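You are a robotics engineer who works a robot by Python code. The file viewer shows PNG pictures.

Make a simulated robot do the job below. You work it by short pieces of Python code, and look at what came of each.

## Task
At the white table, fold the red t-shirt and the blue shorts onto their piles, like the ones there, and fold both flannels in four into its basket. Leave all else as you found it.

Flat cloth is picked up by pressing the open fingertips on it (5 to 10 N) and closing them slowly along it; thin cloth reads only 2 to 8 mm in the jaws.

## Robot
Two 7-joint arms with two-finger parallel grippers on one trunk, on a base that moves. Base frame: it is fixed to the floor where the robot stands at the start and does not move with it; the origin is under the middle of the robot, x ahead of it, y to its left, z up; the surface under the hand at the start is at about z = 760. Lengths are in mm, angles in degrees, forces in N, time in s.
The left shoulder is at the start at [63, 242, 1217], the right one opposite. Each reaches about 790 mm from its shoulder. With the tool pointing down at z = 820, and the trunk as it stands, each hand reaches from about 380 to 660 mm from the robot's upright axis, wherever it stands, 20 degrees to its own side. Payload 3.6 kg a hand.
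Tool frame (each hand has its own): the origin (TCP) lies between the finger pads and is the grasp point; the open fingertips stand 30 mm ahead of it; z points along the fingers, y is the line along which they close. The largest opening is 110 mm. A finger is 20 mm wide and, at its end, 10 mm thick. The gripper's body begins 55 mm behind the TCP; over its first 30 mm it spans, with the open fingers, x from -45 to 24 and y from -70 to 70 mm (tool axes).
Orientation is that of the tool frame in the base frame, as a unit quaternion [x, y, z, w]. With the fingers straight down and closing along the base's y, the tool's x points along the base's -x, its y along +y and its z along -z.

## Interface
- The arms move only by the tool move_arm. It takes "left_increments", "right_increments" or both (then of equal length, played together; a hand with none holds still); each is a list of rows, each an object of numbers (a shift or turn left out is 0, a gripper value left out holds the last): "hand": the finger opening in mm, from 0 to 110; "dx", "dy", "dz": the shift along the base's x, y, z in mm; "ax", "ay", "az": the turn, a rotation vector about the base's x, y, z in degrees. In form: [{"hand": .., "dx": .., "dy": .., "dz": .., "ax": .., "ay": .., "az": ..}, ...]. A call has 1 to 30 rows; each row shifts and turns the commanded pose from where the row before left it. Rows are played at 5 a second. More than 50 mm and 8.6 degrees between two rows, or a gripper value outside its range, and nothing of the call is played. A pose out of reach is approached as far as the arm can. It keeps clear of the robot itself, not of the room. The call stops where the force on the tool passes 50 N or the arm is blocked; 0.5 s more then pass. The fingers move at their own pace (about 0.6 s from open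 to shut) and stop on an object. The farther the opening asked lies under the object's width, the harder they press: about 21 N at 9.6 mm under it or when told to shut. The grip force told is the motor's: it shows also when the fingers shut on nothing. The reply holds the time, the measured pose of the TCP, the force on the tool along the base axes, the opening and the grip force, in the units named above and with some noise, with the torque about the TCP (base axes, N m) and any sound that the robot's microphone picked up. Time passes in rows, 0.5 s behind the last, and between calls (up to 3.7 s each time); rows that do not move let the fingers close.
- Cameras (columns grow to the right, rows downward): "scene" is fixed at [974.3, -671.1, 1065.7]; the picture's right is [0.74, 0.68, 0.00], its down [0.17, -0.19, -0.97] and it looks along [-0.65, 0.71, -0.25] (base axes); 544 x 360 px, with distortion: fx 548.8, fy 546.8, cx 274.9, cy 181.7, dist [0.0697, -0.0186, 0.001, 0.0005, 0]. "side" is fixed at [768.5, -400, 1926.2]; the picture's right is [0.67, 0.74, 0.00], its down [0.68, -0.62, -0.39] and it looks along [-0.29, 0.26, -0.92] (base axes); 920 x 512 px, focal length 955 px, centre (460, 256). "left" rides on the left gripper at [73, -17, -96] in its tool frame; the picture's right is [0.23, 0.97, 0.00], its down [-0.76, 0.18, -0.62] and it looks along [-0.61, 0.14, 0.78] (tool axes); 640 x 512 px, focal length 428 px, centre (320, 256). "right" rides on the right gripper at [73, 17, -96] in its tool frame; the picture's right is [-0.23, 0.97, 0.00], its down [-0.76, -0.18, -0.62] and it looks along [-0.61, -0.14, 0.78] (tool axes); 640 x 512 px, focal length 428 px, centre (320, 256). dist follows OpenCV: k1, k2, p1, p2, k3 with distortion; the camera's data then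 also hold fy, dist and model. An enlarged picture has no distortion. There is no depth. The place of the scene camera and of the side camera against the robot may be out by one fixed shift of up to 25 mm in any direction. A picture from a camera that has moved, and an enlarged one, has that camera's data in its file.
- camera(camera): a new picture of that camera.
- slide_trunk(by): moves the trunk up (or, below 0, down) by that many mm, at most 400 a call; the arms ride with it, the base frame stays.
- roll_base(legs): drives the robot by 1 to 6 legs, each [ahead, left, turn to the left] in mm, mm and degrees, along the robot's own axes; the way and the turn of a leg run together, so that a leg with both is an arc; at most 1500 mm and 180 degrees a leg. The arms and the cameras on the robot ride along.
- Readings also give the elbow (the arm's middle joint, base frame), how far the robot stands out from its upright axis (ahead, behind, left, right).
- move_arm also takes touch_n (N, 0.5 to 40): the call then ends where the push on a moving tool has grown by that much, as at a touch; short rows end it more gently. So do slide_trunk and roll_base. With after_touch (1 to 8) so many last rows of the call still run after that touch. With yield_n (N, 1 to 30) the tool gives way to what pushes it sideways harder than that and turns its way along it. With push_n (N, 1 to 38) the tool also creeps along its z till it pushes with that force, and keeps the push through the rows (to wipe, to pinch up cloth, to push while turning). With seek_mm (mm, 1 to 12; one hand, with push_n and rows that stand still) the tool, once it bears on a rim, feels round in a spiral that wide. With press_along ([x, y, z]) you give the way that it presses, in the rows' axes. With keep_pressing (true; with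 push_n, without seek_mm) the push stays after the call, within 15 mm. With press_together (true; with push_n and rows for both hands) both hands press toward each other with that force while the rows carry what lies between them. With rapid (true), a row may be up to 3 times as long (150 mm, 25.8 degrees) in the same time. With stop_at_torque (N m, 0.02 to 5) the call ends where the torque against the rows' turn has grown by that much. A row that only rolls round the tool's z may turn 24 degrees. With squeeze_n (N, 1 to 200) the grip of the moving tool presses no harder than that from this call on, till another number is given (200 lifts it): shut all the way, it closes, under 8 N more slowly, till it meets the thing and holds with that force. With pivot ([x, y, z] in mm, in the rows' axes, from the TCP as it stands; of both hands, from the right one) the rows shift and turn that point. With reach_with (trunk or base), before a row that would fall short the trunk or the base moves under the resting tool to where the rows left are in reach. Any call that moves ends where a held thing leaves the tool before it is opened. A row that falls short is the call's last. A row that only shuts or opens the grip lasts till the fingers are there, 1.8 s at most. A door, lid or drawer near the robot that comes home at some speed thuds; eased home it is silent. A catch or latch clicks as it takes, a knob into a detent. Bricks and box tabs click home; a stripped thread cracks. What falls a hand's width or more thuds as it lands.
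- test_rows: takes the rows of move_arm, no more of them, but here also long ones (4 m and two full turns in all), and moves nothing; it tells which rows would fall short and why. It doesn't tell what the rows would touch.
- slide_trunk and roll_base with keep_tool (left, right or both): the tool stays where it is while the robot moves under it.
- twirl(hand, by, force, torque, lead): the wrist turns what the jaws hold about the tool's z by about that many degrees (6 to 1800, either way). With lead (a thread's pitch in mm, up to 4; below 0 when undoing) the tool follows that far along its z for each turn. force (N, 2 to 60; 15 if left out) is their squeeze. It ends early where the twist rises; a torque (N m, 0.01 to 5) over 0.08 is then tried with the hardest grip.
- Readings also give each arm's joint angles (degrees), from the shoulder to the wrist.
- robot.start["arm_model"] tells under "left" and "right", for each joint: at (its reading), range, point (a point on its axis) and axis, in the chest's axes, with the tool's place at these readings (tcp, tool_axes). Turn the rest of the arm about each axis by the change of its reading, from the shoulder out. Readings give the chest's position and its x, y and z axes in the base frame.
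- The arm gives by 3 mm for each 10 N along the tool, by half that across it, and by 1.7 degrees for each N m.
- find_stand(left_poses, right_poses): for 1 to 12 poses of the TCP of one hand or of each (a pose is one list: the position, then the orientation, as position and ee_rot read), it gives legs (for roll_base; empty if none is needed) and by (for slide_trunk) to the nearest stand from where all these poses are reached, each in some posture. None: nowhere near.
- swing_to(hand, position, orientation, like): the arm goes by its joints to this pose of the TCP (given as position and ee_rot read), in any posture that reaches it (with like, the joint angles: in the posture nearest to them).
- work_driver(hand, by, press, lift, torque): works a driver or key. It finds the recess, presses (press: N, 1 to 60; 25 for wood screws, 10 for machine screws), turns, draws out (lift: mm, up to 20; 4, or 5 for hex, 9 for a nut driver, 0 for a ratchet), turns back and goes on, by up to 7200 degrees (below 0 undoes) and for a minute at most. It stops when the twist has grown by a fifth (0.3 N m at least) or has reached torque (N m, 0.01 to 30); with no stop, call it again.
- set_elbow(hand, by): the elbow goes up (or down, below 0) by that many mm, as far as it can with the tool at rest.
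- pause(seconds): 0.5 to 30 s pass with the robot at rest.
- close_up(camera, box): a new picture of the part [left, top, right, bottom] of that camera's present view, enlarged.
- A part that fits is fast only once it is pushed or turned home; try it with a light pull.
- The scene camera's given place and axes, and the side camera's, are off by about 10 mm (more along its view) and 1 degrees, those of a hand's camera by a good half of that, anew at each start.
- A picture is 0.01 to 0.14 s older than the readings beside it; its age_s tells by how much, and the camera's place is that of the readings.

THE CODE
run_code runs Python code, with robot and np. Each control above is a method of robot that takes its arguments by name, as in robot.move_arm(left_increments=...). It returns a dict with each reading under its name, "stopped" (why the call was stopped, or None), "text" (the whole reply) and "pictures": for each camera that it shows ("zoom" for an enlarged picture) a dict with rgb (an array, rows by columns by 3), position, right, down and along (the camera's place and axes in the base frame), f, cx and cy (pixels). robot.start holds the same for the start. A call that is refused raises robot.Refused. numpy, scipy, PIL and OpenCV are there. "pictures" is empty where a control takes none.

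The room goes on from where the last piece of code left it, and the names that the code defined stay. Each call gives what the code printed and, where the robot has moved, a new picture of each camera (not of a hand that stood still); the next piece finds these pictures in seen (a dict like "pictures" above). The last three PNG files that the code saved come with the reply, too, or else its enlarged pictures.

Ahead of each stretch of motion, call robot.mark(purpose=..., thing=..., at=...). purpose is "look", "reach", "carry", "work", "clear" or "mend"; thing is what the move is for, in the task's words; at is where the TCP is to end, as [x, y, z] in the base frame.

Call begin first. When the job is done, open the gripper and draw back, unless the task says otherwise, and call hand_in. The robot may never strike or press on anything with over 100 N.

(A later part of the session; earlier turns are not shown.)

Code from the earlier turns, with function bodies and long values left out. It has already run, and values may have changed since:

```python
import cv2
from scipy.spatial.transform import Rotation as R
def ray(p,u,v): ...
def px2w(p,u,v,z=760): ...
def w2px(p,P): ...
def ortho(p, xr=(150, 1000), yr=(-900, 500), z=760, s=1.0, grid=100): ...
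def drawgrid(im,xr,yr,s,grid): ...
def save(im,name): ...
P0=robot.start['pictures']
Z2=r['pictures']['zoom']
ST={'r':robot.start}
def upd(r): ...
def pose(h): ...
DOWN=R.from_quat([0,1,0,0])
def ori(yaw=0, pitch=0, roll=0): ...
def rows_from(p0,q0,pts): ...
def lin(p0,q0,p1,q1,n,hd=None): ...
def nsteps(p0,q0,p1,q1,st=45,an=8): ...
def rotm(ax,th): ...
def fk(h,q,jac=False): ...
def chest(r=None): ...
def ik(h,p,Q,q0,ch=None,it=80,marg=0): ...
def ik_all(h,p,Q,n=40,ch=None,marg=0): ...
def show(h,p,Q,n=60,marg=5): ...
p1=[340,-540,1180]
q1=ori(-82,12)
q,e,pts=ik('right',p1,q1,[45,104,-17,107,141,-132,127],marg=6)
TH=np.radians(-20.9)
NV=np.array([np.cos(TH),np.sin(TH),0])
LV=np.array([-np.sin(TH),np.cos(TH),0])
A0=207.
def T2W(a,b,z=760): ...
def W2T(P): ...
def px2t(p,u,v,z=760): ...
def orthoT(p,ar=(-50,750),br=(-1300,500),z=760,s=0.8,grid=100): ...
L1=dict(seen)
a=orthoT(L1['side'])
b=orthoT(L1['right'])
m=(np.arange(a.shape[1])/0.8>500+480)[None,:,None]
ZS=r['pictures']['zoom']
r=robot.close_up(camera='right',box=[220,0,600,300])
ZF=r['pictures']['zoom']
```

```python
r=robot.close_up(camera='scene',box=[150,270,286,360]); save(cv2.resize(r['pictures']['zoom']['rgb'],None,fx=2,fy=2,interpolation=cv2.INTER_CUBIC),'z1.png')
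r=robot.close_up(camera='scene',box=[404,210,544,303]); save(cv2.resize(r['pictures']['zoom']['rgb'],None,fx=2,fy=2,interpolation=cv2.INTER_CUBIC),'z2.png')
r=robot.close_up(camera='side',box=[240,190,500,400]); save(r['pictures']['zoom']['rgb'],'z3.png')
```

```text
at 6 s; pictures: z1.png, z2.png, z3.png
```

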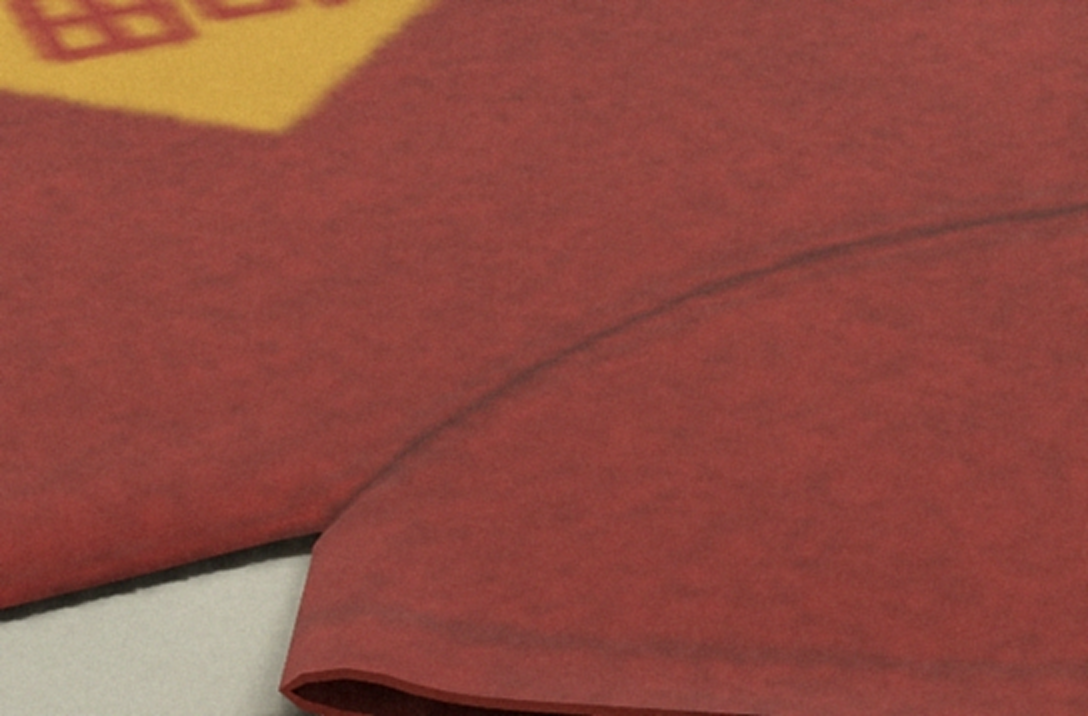

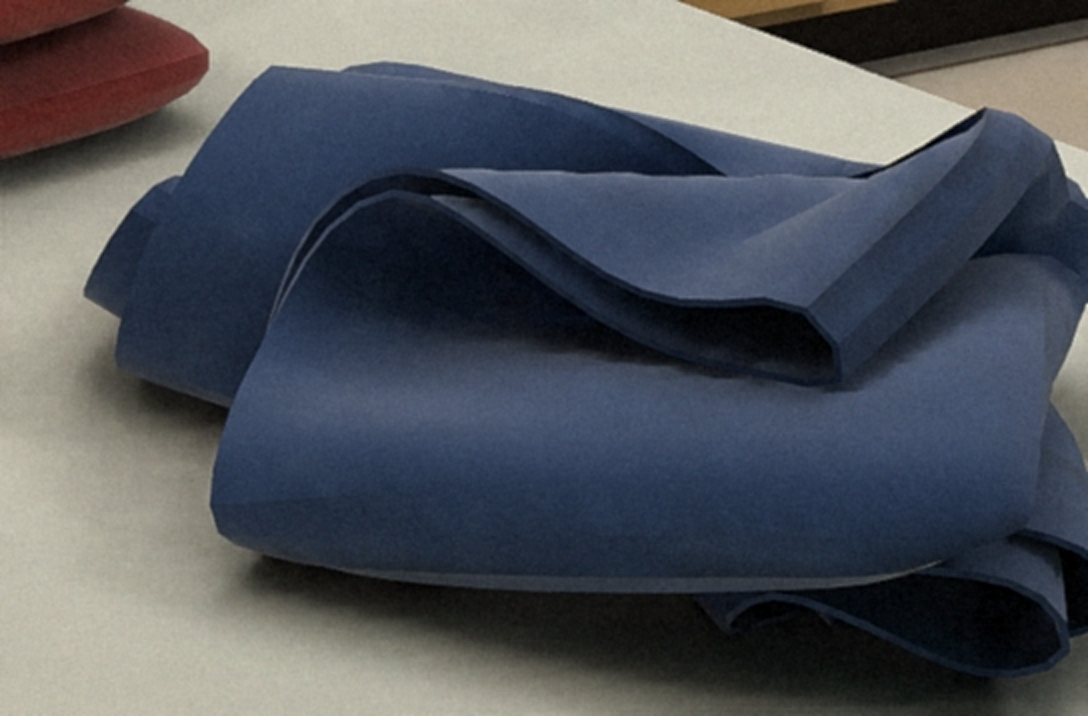

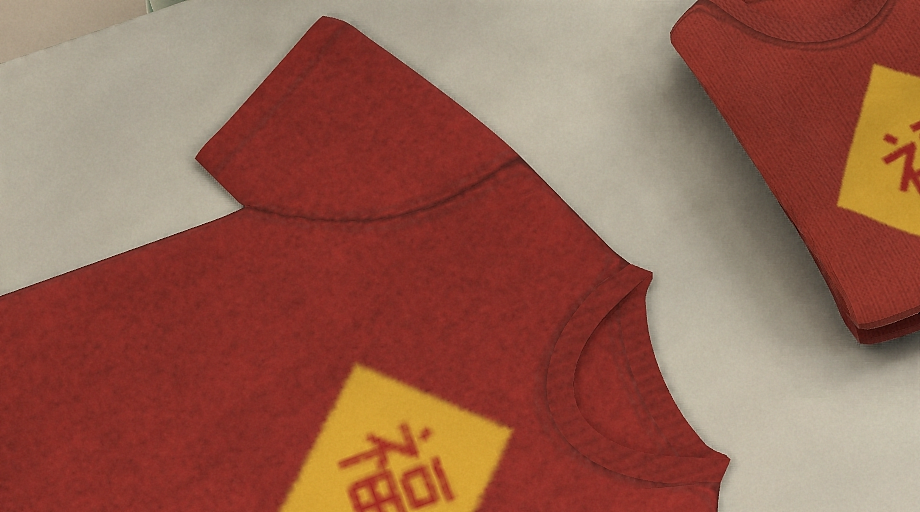

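```python
QA=np.array([48,40,-65,93,84,-100,-12.])
def reach_ok(h,p,Q,ch,seeds=None,marg=6):
    for s in (seeds or [QA,[70,30,-90,50,60,-80,0],[60,70,-60,120,110,-110,0],[100,50,-80,106,150,-130,30]]):
        q,e,pts=ik(h,p,Q,s,ch,marg=marg,it=60)
        if e<1: return q,pts
    return None
c0,C0=chest()
for dz in (0,-100):
  for z,pit in ((790,0),(790,30),(1150,0),(1150,30)):
    out=[]
    for y in (-200,0,200,400):
        ok=[x for x in range(200,900,20) if reach_ok('left',[x,y,z],R.from_euler('y',-pit,degrees=True)*ori(-90),(c0+[0,0,dz],C0))]
        out.append((y,(min(ok),max(ok)) if ok else None))
    print(dz,z,pit,out)
# chest size from the scene camera
sc=L1['scene']
for uv in [(150,150),(232,110),(203,95),(185,165),(205,190),(120,190)]:
    d=ray(sc,*uv); o=sc['position']; t=-(o[:2]@d[:2])/(d[:2]@d[:2]); print(uv,o+t*d)
```

```text
0 790 0 [(-200, None), (0, (200, 560)), (200, (200, 600)), (400, (200, 580))]
0 790 30 [(-200, None), (0, (200, 640)), (200, (220, 700)), (400, (200, 660))]
0 1150 0 [(-200, None), (0, (200, 600)), (200, (300, 640)), (400, (260, 620))]
0 1150 30 [(-200, None), (0, (240, 700)), (200, (420, 740)), (400, (360, 720))]
-100 790 0 [(-200, None), (0, (200, 580)), (200, (300, 640)), (400, (240, 620))]
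-100 790 30 [(-200, None), (0, (200, 680)), (200, (380, 720)), (400, (320, 700))]
-100 1150 0 [(-200, None), (0, (520, 560)), (200, (580, 620)), (400, (560, 600))]
-100 1150 30 [(-200, None), (0, (200, 660)), (200, (340, 720)), (400, (260, 700))]
(150, 150) [ -2.1  -3.  832.8]
(232, 110) [117.3 126.1 916.8]
(203, 95) [ 72.1  85.9 948.3]
(185, 165) [ 41.9  53.9 797.1]
(205, 190) [ 70.2  84.  739.6]
(120, 190) [-36.5 -60.4 749.3]
at 6 s; pictures: none, as the robot has not moved
```

```python
r=robot.close_up(camera='side',box=[0,0,440,245]); save(r['pictures']['zoom']['rgb'],'z1.png')
print(px2t(L1['side'],40,8,0),px2t(L1['side'],75,0,0))
def tri(obs):
    A=np.zeros((3,3));b=np.zeros(3)
    for p,uv in obs:
        d=ray(p,*uv); d/=np.linalg.norm(d); M=np.eye(3)-np.outer(d,d); A+=M; b+=M@np.array(p['position'])
    X=np.linalg.solve(A,b)
    res=[np.linalg.norm(np.cross(X-p['position'],ray(p,*uv)/np.linalg.norm(ray(p,*uv)))) for p,uv in obs]
    return X,np.array(res)
Lc=P0['left']
for nm,l,s_ in [('dia top',(361,180),(413,201)),('dia r',(384,260),(568,242)),('dia bot',(298,279),(531,386)),('dia l',(266,212),(378,336)),('col R',(481,105),(406,43)),('col L',(366,40),(258,116)),('sh L',(298,52),(219,174)),('fold L',(222,247),(396,449)),('fold R',(378,306),(669,309)),('sh R',(502,153),(490,43))]:
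    X,res=tri([(Lc,l),(Z2,s_)]); print(nm,W2T(X),res, px2t(Z2,*s_,z=805))
save(orthoT(L1['side'],(0,600),(-480,400),s=1.5,grid=50),'map.png')
```

```text
[-1102.8  -529.4     0. ] [-1095.6  -443.8     0. ]
dia top [184.5 194.4 780.9] [1. 1.] [194.1 189.2 805. ]
dia r [240.1 265.5 780.9] [1.6 1.6] [248.1 259.4 805. ]
dia bot [310.1 211.8 776. ] [1.4 1.4] [318.4 205.4 805. ]
dia l [254.4 143.5 783.3] [0.9 0.9] [261.9 139.7 805. ]
col R [ 85.5 233.  775.1] [0.5 0.5] [100.  224.8 805. ]
col L [ 98.9 133.4 775.1] [0.8 0.8] [113.2 128.1 805. ]
sh L [129.8  97.4 784.2] [0.5 0.5] [139.4  94.3 805. ]
fold L [316.5 129.5 775.1] [0.2 0.2] [325.2 123.7 805. ]
fold R [295.8 303.4 775. ] [1.2 1.2] [304.6 294.1 805. ]
sh R [102.9 279.1 772.8] [1.5 1.5] [117.4 269.9 805. ]
at 6 s; pictures: z1.png, map.png
```

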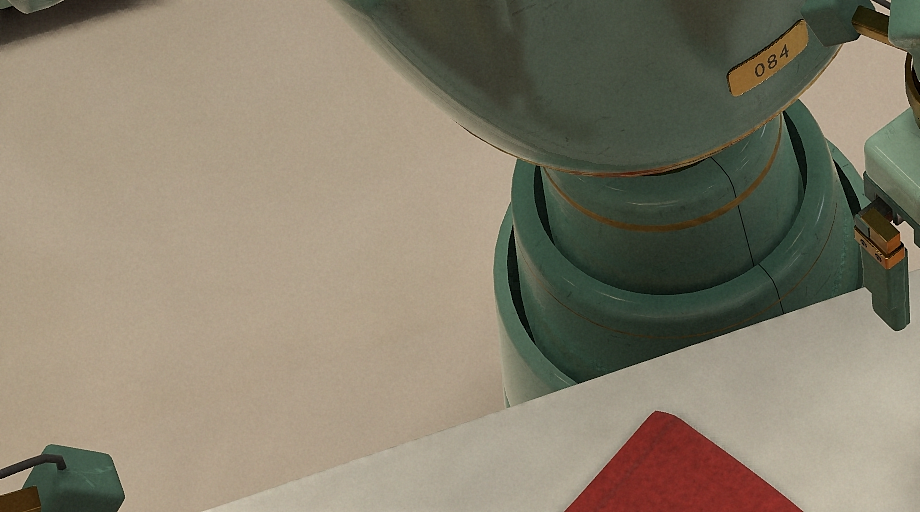

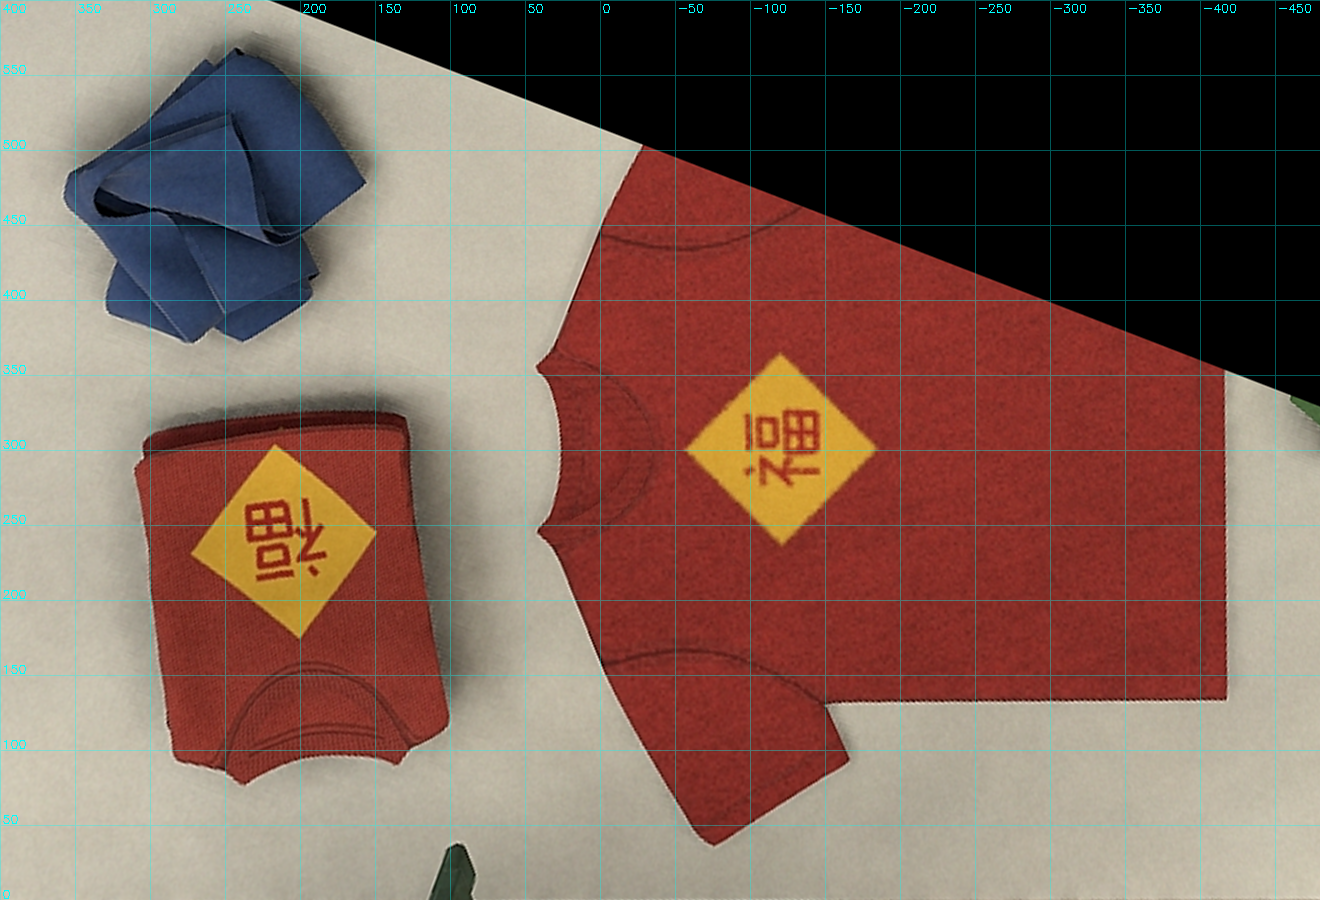

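```python
def tipcorners(h,r=None,zs=(30,)):
    r=r or ST['r']; p=np.array(r[h+'_position']); Q=R.from_quat(r[h+'_ee_rot']); w=r[h+'_grip_width']/2
    return np.array([p+Q.apply([x,s*(w+t),z]) for z in zs for s in(-1,1) for x,t in((-10,0),(10,0),(10,10),(-10,10))])
def drawtips(pic,h,r=None,k=1):
    im=np.ascontiguousarray(pic['rgb']).copy()
    if k!=1: im=cv2.resize(im,None,fx=k,fy=k,interpolation=cv2.INTER_CUBIC)
    uv=w2px(pic,tipcorners(h,r))*k
    for j in (0,4):
        if np.isfinite(uv[j:j+4]).all(): cv2.polylines(im,[np.round(uv[j:j+4]*16).astype(np.int32)],True,(255,0,255),1,cv2.LINE_AA,4)
    return im
save(np.vstack([drawtips(P0['left'],'left',robot.start,2)[160:640],drawtips(P0['right'],'right',robot.start,2)[160:640]]),'z1.png')
Za=robot.close_up(camera='side',box=[390,50,560,165])['pictures']['zoom']; save(drawtips(Za,'left'),'z2.png')
Zb=robot.close_up(camera='scene',box=[220,10,330,95])['pictures']['zoom']; save(drawtips(Zb,'left',k=2),'z3.png')
```

```text
at 6 s; pictures: z1.png, z2.png, z3.png
```

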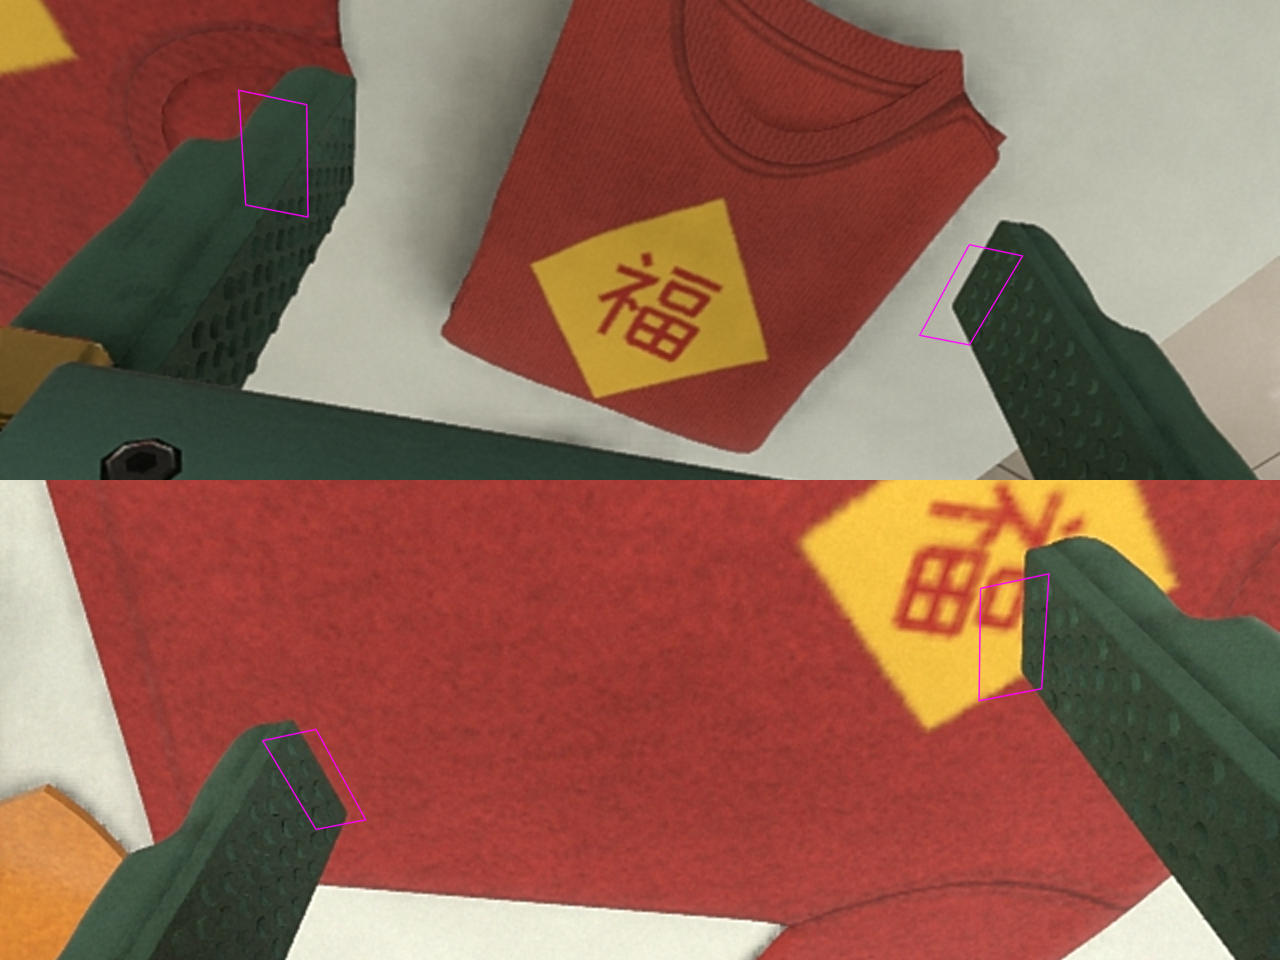

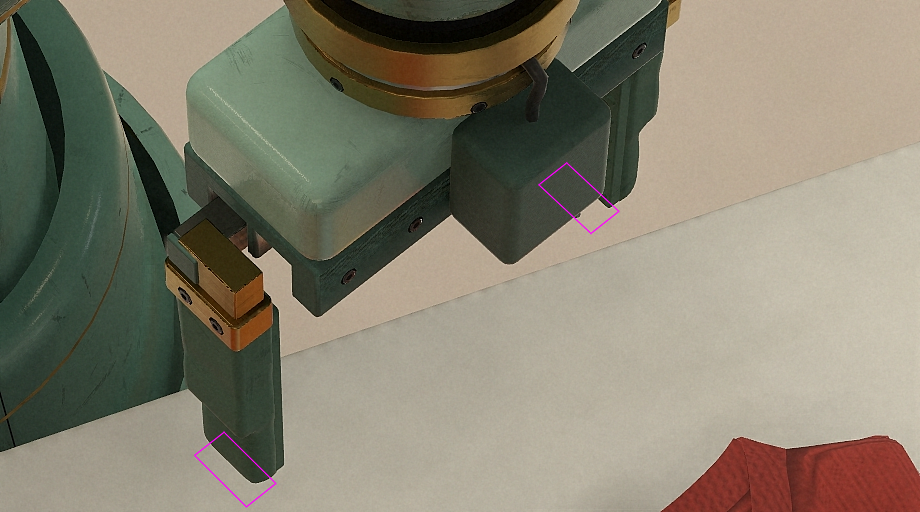

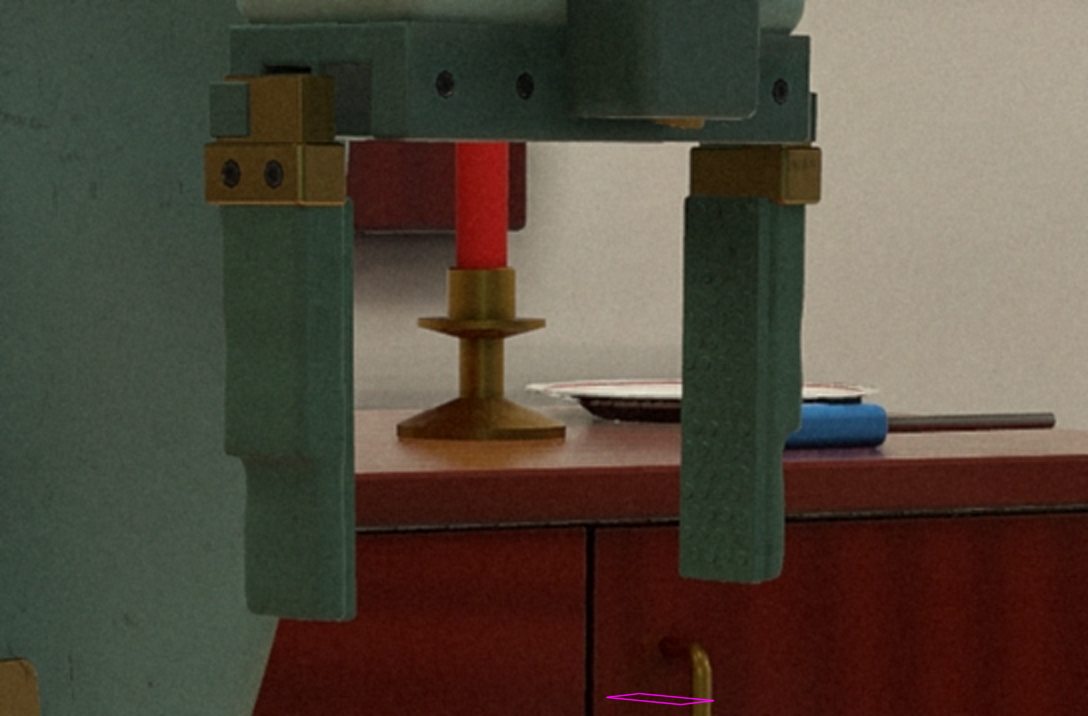

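```python
from scipy.optimize import least_squares
CAL={k:np.zeros(6) for k in ('side','scene','left','right')}
BASECAM={'side':P0['side'],'scene':P0['scene']}
def camaxes(p): return np.array([p['right'],p['down'],p['along']]).T
def corr(p,cam,par=None,ref=None):
    # par: shift (3) and rotation vector in degrees (3), in the axes of the un-zoomed camera
    par=CAL[cam] if par is None else par
    B=camaxes(ref or BASECAM.get(cam,p))
    Rw=R.from_rotvec(B@par[3:],degrees=True).as_matrix()
    q=dict(p); q['position']=np.array(p['position'])+B@par[:3]
    for k in ('right','down','along'): q[k]=Rw@np.array(p[k])
    return q
def toolpt(h,r,v): return np.array(r[h+'_position'])+R.from_quat(r[h+'_ee_rot']).apply(v)
def yellow_corners(p,box):
    im=p['rgb'].astype(float); m=((im[...,1]>0.62*im[...,0])&(im[...,2]<0.55*im[...,0])&(im[...,0]>120)).astype(np.uint8)
    mm=np.zeros_like(m); mm[box[1]:box[3],box[0]:box[2]]=m[box[1]:box[3],box[0]:box[2]]
    c=max(cv2.findContours(mm,cv2.RETR_EXTERNAL,cv2.CHAIN_APPROX_NONE)[0],key=cv2.contourArea)
    return cv2.approxPolyDP(cv2.convexHull(c),4,True)[:,0]
print(yellow_corners(P0['side'],(280,320,410,450)).tolist(),yellow_corners(P0['scene'],(100,235,230,300)).tolist(),yellow_corners(P0['right'],(380,0,620,220)).tolist())
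print(yellow_corners(P0['side'],(510,200,620,310)).tolist(),yellow_corners(P0['scene'],(315,180,400,220)).tolist(),yellow_corners(P0['left'],(250,160,400,290)).tolist())
def crop(p,box,k=3,step=20):
    im=cv2.resize(np.ascontiguousarray(p['rgb'][box[1]:box[3],box[0]:box[2]]),None,fx=k,fy=k,interpolation=cv2.INTER_CUBIC)
    ov=im.copy()
    for u in range(-(-box[0]//step)*step,box[2],step):
        cv2.line(ov,(int((u-box[0]+.5)*k),0),(int((u-box[0]+.5)*k),im.shape[0]),(0,255,255),1); cv2.putText(im,str(u),(int((u-box[0])*k)+3,10),0,0.35,(0,255,255),1)
    for v in range(-(-box[1]//step)*step,box[3],step):
        cv2.line(ov,(0,int((v-box[1]+.5)*k)),(im.shape[1],int((v-box[1]+.5)*k)),(0,255,255),1); cv2.putText(im,str(v),(0,int((v-box[1])*k)-1),0,0.35,(0,255,255),1)
    return (0.8*im+0.2*ov).astype(np.uint8)
save(crop(P0['scene'],(90,160,440,360),4),'z1.png')
```

```text
[[327, 340], [390, 366], [360, 429], [296, 402]] [[215, 258], [185, 286], [121, 276], [156, 250]] [[538, 11], [587, 132], [464, 204], [401, 109]]
[[605, 234], [589, 295], [525, 274], [540, 216]] [[326, 201], [331, 191], [385, 195], [384, 211], [346, 209]] [[361, 179], [383, 259], [297, 278], [266, 212]]
at 6 s; pictures: z1.png
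```

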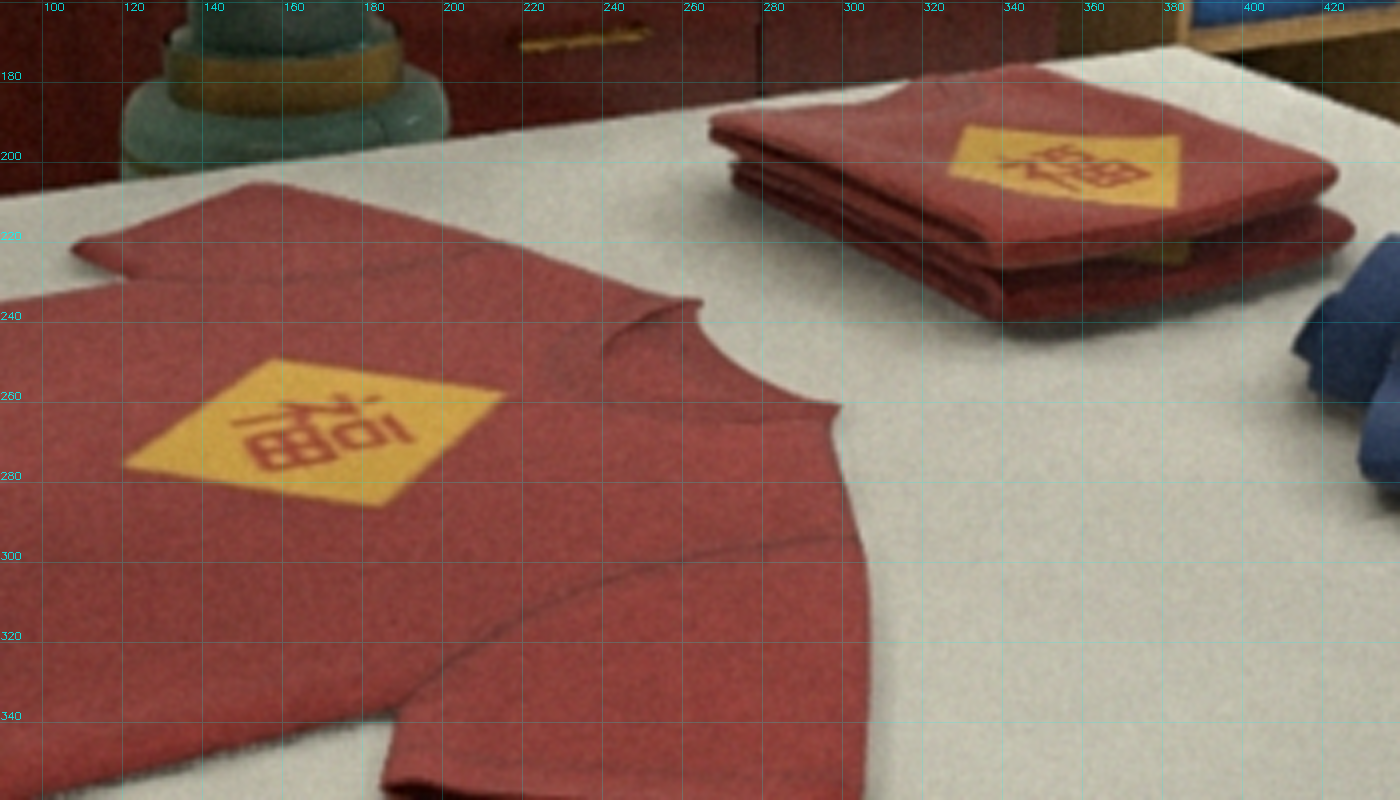

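```python
S,SC,RC,LC=P0['side'],P0['scene'],P0['right'],P0['left']
R0=robot.start; R1=ST['r']
# free points: (list of (cam,pic,uv,sigma), height above table or None)
FREE=[
 ([('side',S,(327,339),1),('scene',SC,(157,249),1),('right',RC,(539,9),1.5)],4),
 ([('side',S,(391,366),1),('scene',SC,(216,258),1),('right',RC,(588,132),2),('left',LC,(38,108),1.5)],4),
 ([('side',S,(360,430),1),('scene',SC,(185,286),1),('right',RC,(464,205),1.5)],4),
 ([('side',S,(295,403),1),('scene',SC,(120,276),1),('right',RC,(400,109),1.5)],4),
 ([('side',S,(448,300),1),('scene',SC,(265,235),1)],4),
 ([('side',S,(480,378),1),('scene',SC,(300,261),1),('left',LC,(170,103),2)],4),
 ([('side',S,(262,254),1),('scene',SC,(107,222),1)],4),
 ([('scene',SC,(188,338),1.5),('right',RC,(393,302),2)],4),
 ([('scene',SC,(185,356),1.5),('right',RC,(370,330),2)],4),
 ([('side',S,(650,59),1),('scene',SC,(385,171),1.5)],0),
 ([('side',S,(540,215.5),1),('scene',SC,(330.5,190.5),1),('left',LC,(361.5,179),1)],None),
 ([('side',S,(605.5,234),1),('scene',SC,(384.5,193.5),1),('left',LC,(383.5,259.5),1)],None),
 ([('side',S,(589.5,295.5),1),('scene',SC,(383.5,211.5),1),('left',LC,(297.5,279),1)],None),
 ([('side',S,(524.5,274.5),1),('scene',SC,(326,202.5),1),('left',LC,(265.5,212),1)],None),
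]
KNOWN=[
 ('left',LC,(177.5,119),2.5,toolpt('left',R0,[9.5,-55,30])),('left',LC,(176.5,172),2.5,toolpt('left',R0,[-9.5,-55,30])),
 ('left',LC,(500,190.5),2.5,toolpt('left',R0,[9.5,55,30])),('left',LC,(476.5,233),2.5,toolpt('left',R0,[-9.5,55,30])),
 ('right',RC,(146,200),2.5,toolpt('right',R0,[9.5,-55,30])),('right',RC,(173.5,247.5),2.5,toolpt('right',R0,[-9.5,-55,30])),
 ('right',RC,(513,115),2.5,toolpt('right',R0,[9.5,55,30])),('right',RC,(511,176),2.5,toolpt('right',R0,[-9.5,55,30])),
 ('side',Za,(283,467),12,toolpt('left',R1,[-9.5,-55,30])),('side',Za,(256,484),12,toolpt('left',R1,[-9,-64,30])),
 ('scene',Zb,(150,307),8,toolpt('left',R1,[0,-60,30])),('scene',Zb,(365.5,289),8,toolpt('left',R1,[0,60,30])),
]
ZT=760.; ZTS=5.
def bundle():
    global ZT
    cams=list(CAL); X0=[tri([(p,uv) for c,p,uv,s in o])[0] for o,h in FREE]
    def res(x):
        par={c:x[6*i:6*i+6] for i,c in enumerate(cams)}; zt=x[24]; sh=x[25:28]; X=x[28:].reshape(-1,3); out=[]
        for (o,h),Xi in zip(FREE,X):
            for c,p,uv,s in o: out+=list((w2px(corr(p,c,par[c]),Xi)-uv)/s)
            if h is not None: out.append((Xi[2]-zt-h)/1.5)
        for c,p,uv,s,Xi in KNOWN: out+=list((w2px(corr(p,c,par[c]),Xi)-uv)/s)
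        for c in cams:
            if c in BASECAM: out+=list((par[c][:3]-camaxes(BASECAM[c]).T@sh)/np.array([7,7,12]))+list(par[c][3:]/0.8)
            else: out+=list(par[c][:3]/4)+list(par[c][3:]/0.5)
        out+=list(sh/12)+[(zt-ZT0)/ZTS]
        return np.nan_to_num(np.array(out),nan=100)
    s=least_squares(res,np.r_[np.zeros(24),ZT0,0,0,0,np.ravel(X0)],loss='soft_l1',f_scale=2)
    for i,c in enumerate(cams): CAL[c]=s.x[6*i:6*i+6]; print(c,np.round(CAL[c],2).tolist())
    ZT=s.x[24]; print('zt',ZT,'shift',s.x[25:28],'cost',s.cost,'max',np.abs(s.fun).max())
    return s.x[28:].reshape(-1,3),s
ZT0=760.
X,sol=bundle()
for x in X: print(W2T(x))
Sc=corr(S,'side')
for uv in [(650,59),(115,238),(885,483),(81,347),(318,197),(262,254),(281,275)]: print(uv,px2t(Sc,*uv,z=ZT))
print(px2t(corr(L1['right'],'right'),31,210,z=ZT))
```

```text
side [-3.94, 2.53, 32.15, 0.13, 0.03, 0.16]
scene [-7.76, 13.46, 8.05, -0.67, -0.35, -0.6]
left [-5.2, 3.69, -2.96, -0.6, -0.48, -0.22]
right [-0.77, 0.6, 13.29, -0.18, -0.25, 0.66]
zt 754.4942940622235 shift [ -6.6  -0.6 -15.2] cost 146.47756267809558 max 51.21964767856575
[ 233.4 -118.9  759. ]
[296.3 -56.5 759.4]
[ 358.  -117.9  759.1]
[ 296.7 -180.7  758.4]
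[240.1  40.6 757.7]
[345.3  42.7 755.4]
[  93.1 -161.3  759.1]
[ 463.4 -146.5  757.2]
[ 497.2 -159.8  759.2]
[  1.4 440.2 755. ]
[188.7 185.6 795. ]
[243.4 253.  796.4]
[310.9 200.8 793.5]
[257.2 135.4 799.6]
(650, 59) [  1.2 440.3 754.5]
(115, 238) [  -0.9 -334.5  754.5]
(885, 483) [640.7 438.3 754.5]
(81, 347) [ 130.4 -408.5  754.5]
(318, 197) [ 38.6 -68.2 754.5]
(262, 254) [  91.1 -161.6  754.5]
(281, 275) [ 128.3 -147.3  754.5]
[  -2.7 -858.1  754.5]
at 6 s; pictures: none, as the robot has not moved
```

```python
FREE[4]=([('side',S,(448,300),1),('scene',SC,(265,235),1),('left',LC,(172,106),4)],4)
FREE[5]=([('side',S,(480,378),1),('scene',SC,(300,261),1)],4)
X,sol=bundle()
for (o,h),x in zip(FREE,X): print(W2T(x),[(c,np.round(w2px(corr(p,c),x)-uv,1).tolist()) for c,p,uv,s in o])
for c,p,uv,s,x in KNOWN: print(c,np.round(w2px(corr(p,c),x)-uv,1))
Sc=corr(S,'side')
for uv in [(650,59),(115,238),(885,483),(81,347),(318,197),(262,254),(281,275)]: print(uv,px2t(Sc,*uv,z=ZT))
print(px2t(corr(L1['right'],'right'),31,210,z=ZT))
```

```text
side [-3.53, 2.48, 30.5, 0.14, -0.01, 0.17]
scene [-7.16, 12.12, 8.11, -0.75, -0.4, -0.47]
left [-5.95, 4.25, -2.54, -0.36, -0.23, -0.11]
right [-0.82, 0.62, 13.22, -0.18, -0.23, 0.61]
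zt 755.1974438396377 shift [ -6.2  -0.3 -14.1] cost 17.698017906537377 max 3.3053256559702144
[ 233.2 -119.3  759.6] [('side', [0.0, -0.4]), ('scene', [0.1, 0.3]), ('right', [-0.2, 0.1])]
[295.7 -56.4 759.2] [('side', [0.3, -0.0]), ('scene', [0.3, 0.2]), ('right', [0.3, 0.4]), ('left', [-0.6, -0.7])]
[ 357.8 -118.2  759.7] [('side', [0.2, 0.4]), ('scene', [-0.3, 0.1]), ('right', [0.4, -0.5])]
[ 296.5 -181.   759.1] [('side', [0.0, -0.5]), ('scene', [-0.2, 0.3]), ('right', [0.0, 0.4])]
[239.7  39.7 758. ] [('side', [-0.3, 0.3]), ('scene', [-0.7, -0.8]), ('left', [5.6, 9.6])]
[349.8  40.1 758.9] [('side', [0.1, 0.1]), ('scene', [-0.1, -0.2])]
[  92.9 -161.7  759.8] [('side', [0.1, -0.2]), ('scene', [-0.1, 0.5])]
[ 462.9 -146.7  757.8] [('scene', [0.2, -1.2]), ('right', [-0.9, 0.8])]
[ 496.7 -159.9  759.8] [('scene', [0.2, 0.3]), ('right', [-0.2, -0.6])]
[  1.1 440.1 755.5] [('side', [-0.1, -0.1]), ('scene', [0.3, 0.7])]
[187.7 185.9 794.3] [('side', [-0.5, 0.3]), ('scene', [0.3, -0.1]), ('left', [0.2, 0.0])]
[242.5 253.4 795.4] [('side', [0.1, 0.2]), ('scene', [-0.3, -0.1]), ('left', [0.1, 0.0])]
[310.  201.3 792.4] [('side', [0.2, 0.1]), ('scene', [-0.3, -0.0]), ('left', [0.0, -0.0])]
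[256.2 135.7 798.8] [('side', [-0.2, -0.6]), ('scene', [0.4, 0.5]), ('left', [-0.2, 0.1])]
left [-0.2  0.3]
left [-0.4  0.7]
left [ 0.3 -1. ]
left [-0.7 -0.2]
right [ 0.3 -0.7]
right [ 0.1 -1.1]
right [-0.1  0.8]
right [-0.3  0.4]
side [1.  2.8]
side [-0.5  6.1]
scene [ 3.1 -1.2]
scene [ 2.6 -4.1]
(650, 59) [  1.  440.2 755.2]
(115, 238) [  -1.3 -335.2  755.2]
(885, 483) [640.9 438.1 755.2]
(81, 347) [ 130.2 -409.3  755.2]
(318, 197) [ 38.3 -68.7 755.2]
(262, 254) [  90.8 -162.2  755.2]
(281, 275) [ 128.1 -147.8  755.2]
[  -2.3 -857.9  755.2]
at 6 s; pictures: none, as the robot has not moved
```

```python
Z2c=corr(Z2,'side')
for uv in [(219,174),(396,449),(669,309),(490,43),(406,43),(258,116),(400,467),(672,340)]: print(uv,px2t(Z2c,*uv,z=788))
def base():
    x,y,h=ST['r']['robot x, y, heading']; t=W2T([x,y,0]); return np.array([t[0],t[1],h+20.9])
def leg_to(a,b,hd=0):
    x,y,h=ST['r']['robot x, y, heading']; d=T2W(a,b,0)[:2]-[x,y]; th=np.radians(hd-20.9-h); h=np.radians(h)
    d=np.array([[np.cos(h),np.sin(h)],[-np.sin(h),np.cos(h)]])@d
    if abs(th)>1e-3:
        V=np.array([[np.sin(th),-(1-np.cos(th))],[1-np.cos(th),np.sin(th)]])/th; d=np.linalg.solve(V,d)
    return [float(d[0]),float(d[1]),float(np.degrees(th))]
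def oriT(yaw=0,tilt=0,side=0):
    # yaw in table axes; tilt>0 points the fingers to +a, side>0 points them to +b
    return R.from_euler('z',-20.9,degrees=True)*R.from_euler('y',-tilt,degrees=True)*R.from_euler('x',side,degrees=True)*R.from_euler('z',yaw,degrees=True)*DOWN
def stat(r=None):
    r=r or ST['r']
    print('t',r['clock'],'stopped',r['stopped'],'base',base(),'chest z',r['chest position'][2])
    for h in ('left','right'):
        Q=R.from_quat(r[h+'_ee_rot']); tip=np.array(r[h+'_position'])+Q.apply([0,0,30])
        print(' ',h,'tip',W2T(tip),'w',r[h+'_grip_width'],'gf',r[h+'_finger_force'],'F',r[h+'_force'],'q',np.round(r[h+'_joint angles']).astype(int).tolist())
    extra=[l for l in r['text'].split('\n') if not any(l.startswith(k) for k in ('clock','left_','right_','trunk travel','robot x','stands out','chest '))]
    if extra: print('  >',' | '.join(extra))
lg=leg_to(-207,-200); print(lg)
robot.mark(purpose='reach',thing='red t-shirt',at=T2W(384,-392,790).tolist())
upd(robot.roll_base(legs=[lg])); stat()
```

```text
(219, 174) [131.5  93.7 788. ]
(396, 449) [315.8 122.2 788. ]
(669, 309) [295.8 291.  788. ]
(490, 43) [110.2 267.7 788. ]
(406, 43) [ 92.8 223.1 788. ]
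(258, 116) [105.7 127.2 788. ]
(400, 467) [325.8 120.3 788. ]
(672, 340) [312.8 284.6 788. ]
[-36.05014141243416, -198.05862003638856, -20.799999999999997]
t 8.1 stopped None base [-203.9 -200.7    0.3] chest z 1219.1
  left tip [ 142.8 -213.   973.1] w 110.0 gf 0.0 F [0.1, 0.1, -0.1] q [89, 11, -87, 112, 122, -116, 139]
  right tip [ 139.6 -743.6 1150.7] w 110.0 gf 0.0 F [0.5, 0.4, 0.1] q [30, 109, -10, 107, 141, -122, 136]
at 8 s; pictures: scene, right, left, side
```

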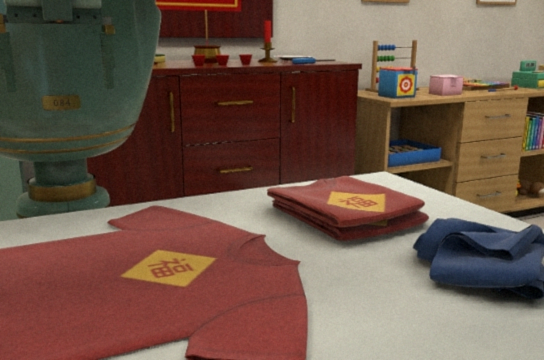

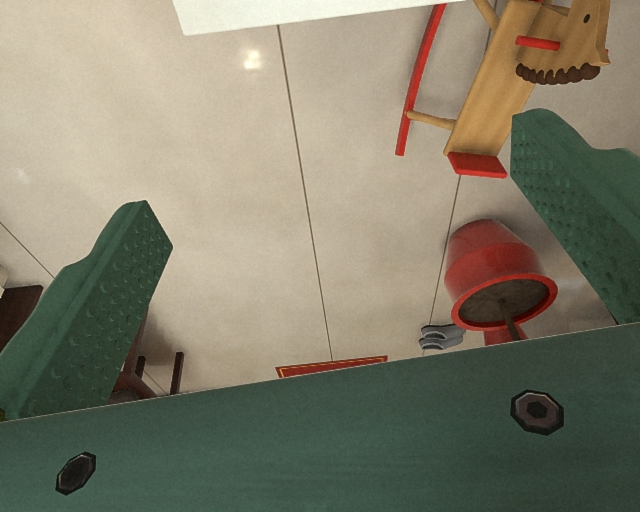

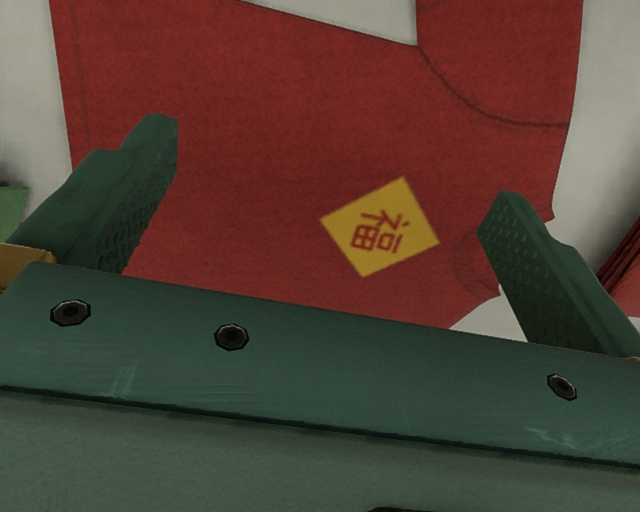

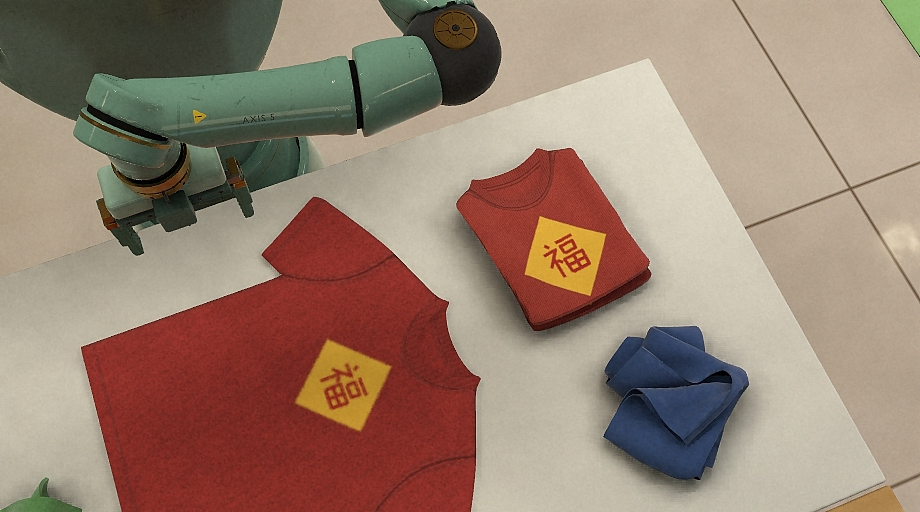

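```python
from scipy.interpolate import PchipInterpolator
RT=R.from_euler('z',-20.9,degrees=True)
CUR={}  # last commanded (a,b,z,yaw,tilt,side) of the fingertips
def cur(h,yawnear=None):
    p,Q=pose(h); tip=W2T(p+Q.apply([0,0,30]))
    M=(RT.inv()*Q*DOWN.inv()); e=M.as_euler('YXZ',degrees=True)
    yaw=e[2]; ref=yawnear if yawnear is not None else (CUR[h][3] if h in CUR else 0)
    yaw+=360*np.round((ref-yaw)/360)
    return np.r_[tip,yaw,-e[0],e[1]]
def tcp_of(v):
    Q=oriT(*v[3:6]); return T2W(*v[:3])-Q.apply([0,0,30]),Q
def build(h,keys,n,hand=None,smooth=True):
    # keys: [(row,[a,b,z,yaw,tilt,side])...] ; hand: [(row,opening)...]
    v0=cur(h); ts=[0]+[k[0] for k in keys]; vs=[v0]+[np.r_[k[1],np.zeros(6-len(k[1]))] for k in keys]
    if ts[-1]<n: ts.append(n); vs.append(vs[-1])
    vs=np.array(vs,float); T=np.arange(1,n+1)
    V=PchipInterpolator(ts,vs,axis=0)(T) if smooth else np.array([np.interp(T,ts,vs[:,j]) for j in range(6)]).T
    H=[None]*n
    if hand:
        hh=np.interp(T,[k[0] for k in hand],[k[1] for k in hand]); H=[hh[i] if T[i]>=hand[0][0] else None for i in range(n)]
    p0,q0=pose(h)
    return rows_from(p0,q0,[tcp_of(v)+(hd,) for v,hd in zip(V,H)]),V
def rowmax(rows): return (round(max(np.linalg.norm([r['dx'],r['dy'],r['dz']]) for r in rows),1),round(max(np.linalg.norm([r['ax'],r['ay'],r['az']]) for r in rows),1))
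def go(n,L=None,Rr=None,Lh=None,Rh=None,test=False,smooth=True,force=False,**kw):
    args={};Vs={}
    for h,k,hd in (('left',L,Lh),('right',Rr,Rh)):
        if k is None and hd is None: continue
        if k is None: k=[(n,cur(h))]
        args[h+'_increments'],Vs[h]=build(h,k,n,hd,smooth)
    mx={k:rowmax(v) for k,v in args.items()}
    t=robot.test_rows(**args)['text']
    if test or ('fall short' in t and not force):
        print('NOT MOVED' if not test else 'test',mx,t); return None
    r=upd(robot.move_arm(**args,**kw))
    for h in Vs: CUR[h]=Vs[h][-1]
    stat(); return r
print(cur('left'),cur('right'))
KL=[(24,[384,-8,800,-90,0,0])]; KR=[(24,[384,-392,800,90,0,0])]
go(24,KL,KR,[(1,110),(16,46)],[(1,110),(16,46)],test=True)
```

```text
[ 142.8 -213.   973.1    0.4   -0.3    0.4] [ 139.6 -743.6 1150.7  -81.4    1.7  -11.9]
test {'left_increments': (np.float64(15.0), np.float64(3.8)), 'right_increments': (np.float64(22.9), np.float64(7.2))} right hand would fall short: row 19, 20, 21, 22, 23, 24 (row 19: joint 1, 2 at its end (1 is at the shoulder); short by 19.0 mm and 5.0 degrees; another posture of the arm reaches the last pose; with reach_with the robot looks for a place from which the rows are in reach)
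at 8 s; pictures: scene, side
```

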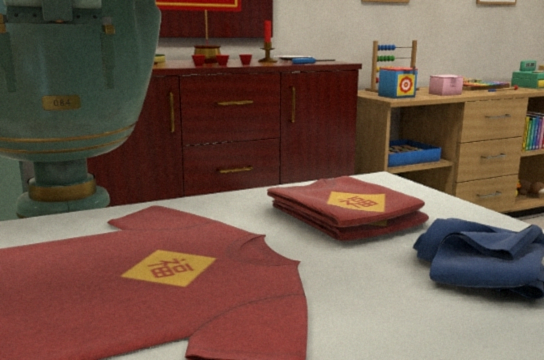

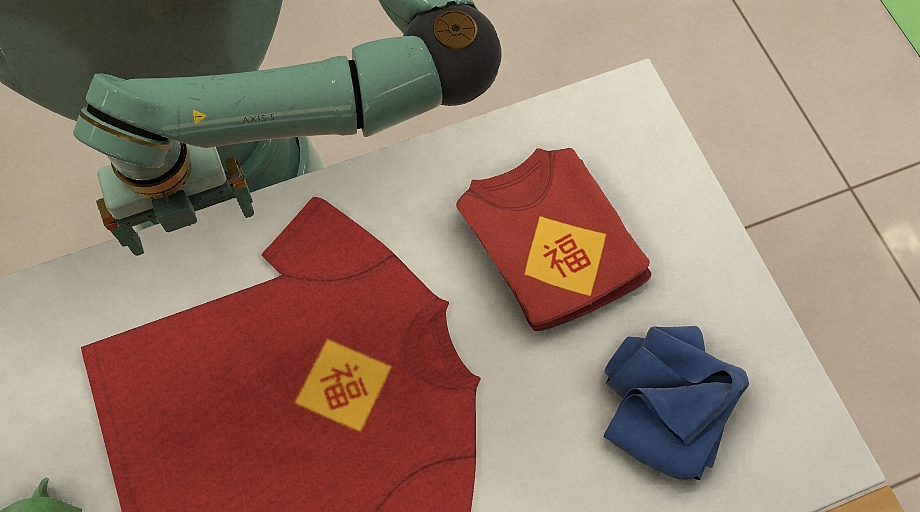

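```python
for mid in ([150,-640,900,-10,0,0],[200,-700,900,-10,0,0],[130,-520,880,-10,0,0],[300,-720,1000,-10,0,0],[260,-620,880,0,0,0]):
    KR=[(12,mid),(26,[384,-392,800,90,0,0])]
    print(mid); go(26,None,KR,test=True)
```

```text
[150, -640, 900, -10, 0, 0]
test {'right_increments': (np.float64(33.6), np.float64(7.7))} every row is in reach
[200, -700, 900, -10, 0, 0]
test {'right_increments': (np.float64(36.0), np.float64(7.7))} every row is in reach
[130, -520, 880, -10, 0, 0]
test {'right_increments': (np.float64(37.2), np.float64(7.7))} every row is in reach
[300, -720, 1000, -10, 0, 0]
test {'right_increments': (np.float64(38.0), np.float64(7.7))} every row is in reach
[260, -620, 880, 0, 0, 0]
test {'right_increments': (np.float64(32.6), np.float64(7.1))} every row is in reach
at 8 s; pictures: scene, side
```

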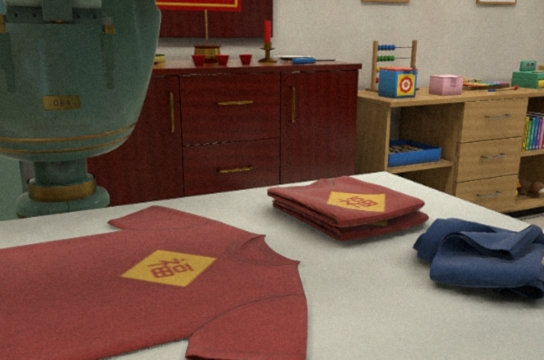

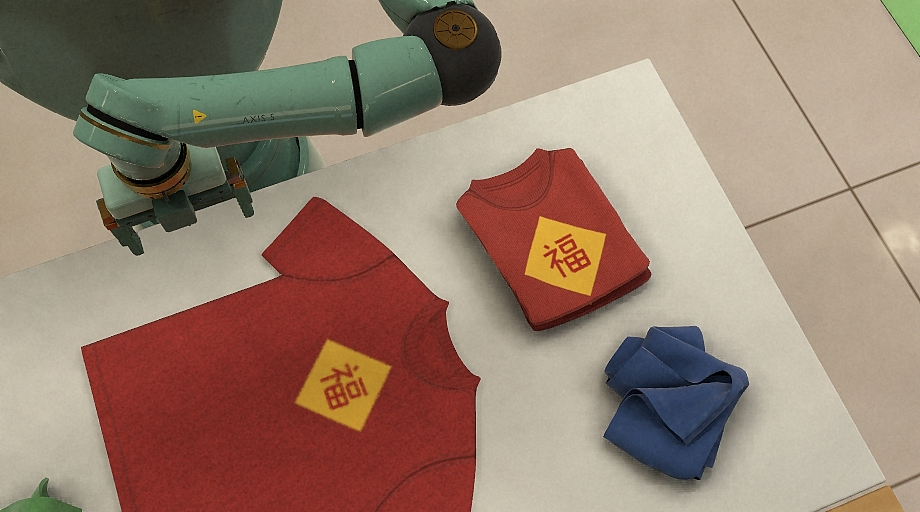

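```python
robot.mark(purpose='reach',thing='red t-shirt',at=T2W(384,-392,790).tolist())
KL=[(26,[384,-8,790,-90,0,0])]; KR=[(12,[255,-615,900,0,0,0]),(26,[384,-392,790,90,0,0])]
r=go(26,KL,KR,[(1,110),(16,46)],[(1,110),(16,46)])
H1=(dict(r['pictures']),r)
print(r['pictures'].keys())
```

```text
NOT MOVED {'left_increments': (np.float64(14.1), np.float64(3.5)), 'right_increments': (np.float64(29.3), np.float64(7.1))} right hand would fall short: row 19, 20, 21, 22, 23, 24, 25, 26 (row 19: joint 1, 2 at its end (1 is at the shoulder); short by 22.0 mm and 6.0 degrees; another posture of the arm reaches the last pose; with reach_with the robot looks for a place from which the rows are in reach)
Traceback (most recent call last):
  File "code19", line 5, in <module>
    H1=(dict(r['pictures']),r)
             ~^^^^^^^^^^^^
TypeError: 'NoneType' object is not subscriptable
at 8 s; pictures: scene, side
```

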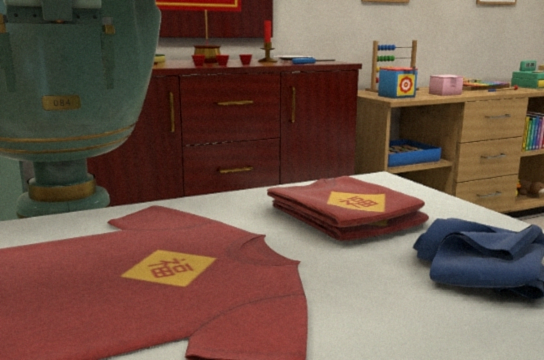

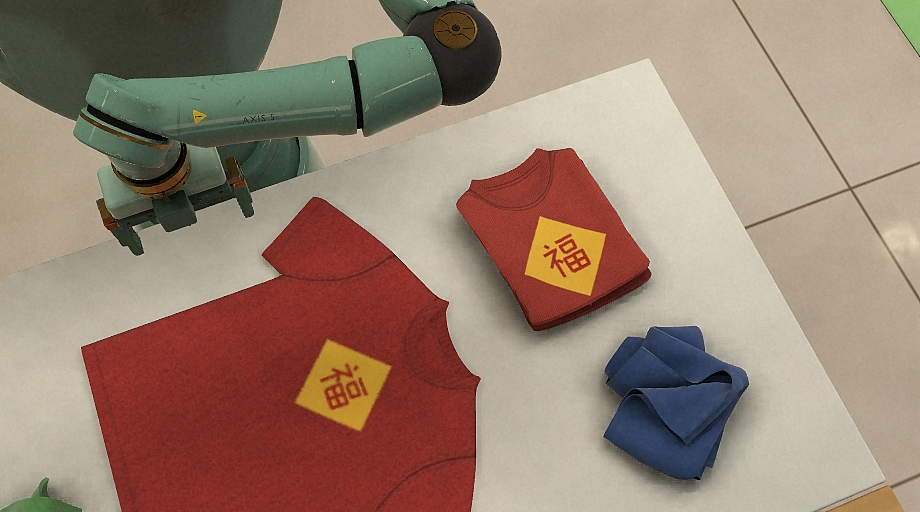

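```python
KL=[(26,[384,-8,790,-90,0,0])]; KR=[(12,[200,-660,880,-10,0,0]),(26,[384,-392,790,90,0,0])]
r=go(26,KL,KR,[(1,110),(16,46)],[(1,110),(16,46)])
if r: H1=(dict(r['pictures']),r); print(r['pictures'].keys())
```

```text
t 13.9 stopped None base [-203.9 -200.9    0.3] chest z 1218.8
  left tip [383.8  -8.  790.8] w 45.6 gf 0.0 F [-0.1, 0.0, 0.4] q [64, 16, -61, 50, 86, -100, -31]
  right tip [ 383.1 -393.5  789.6] w 45.6 gf 0.1 F [-0.3, 0.3, -0.5] q [62, 16, -57, 52, 83, -102, -30]
  > left joints allow a turn about the tool's z of: [140.0, -200.0] | right joints allow a turn about the tool's z of: [200.0, -140.0]
dict_keys([])
at 14 s; pictures: scene, right, left, side
```

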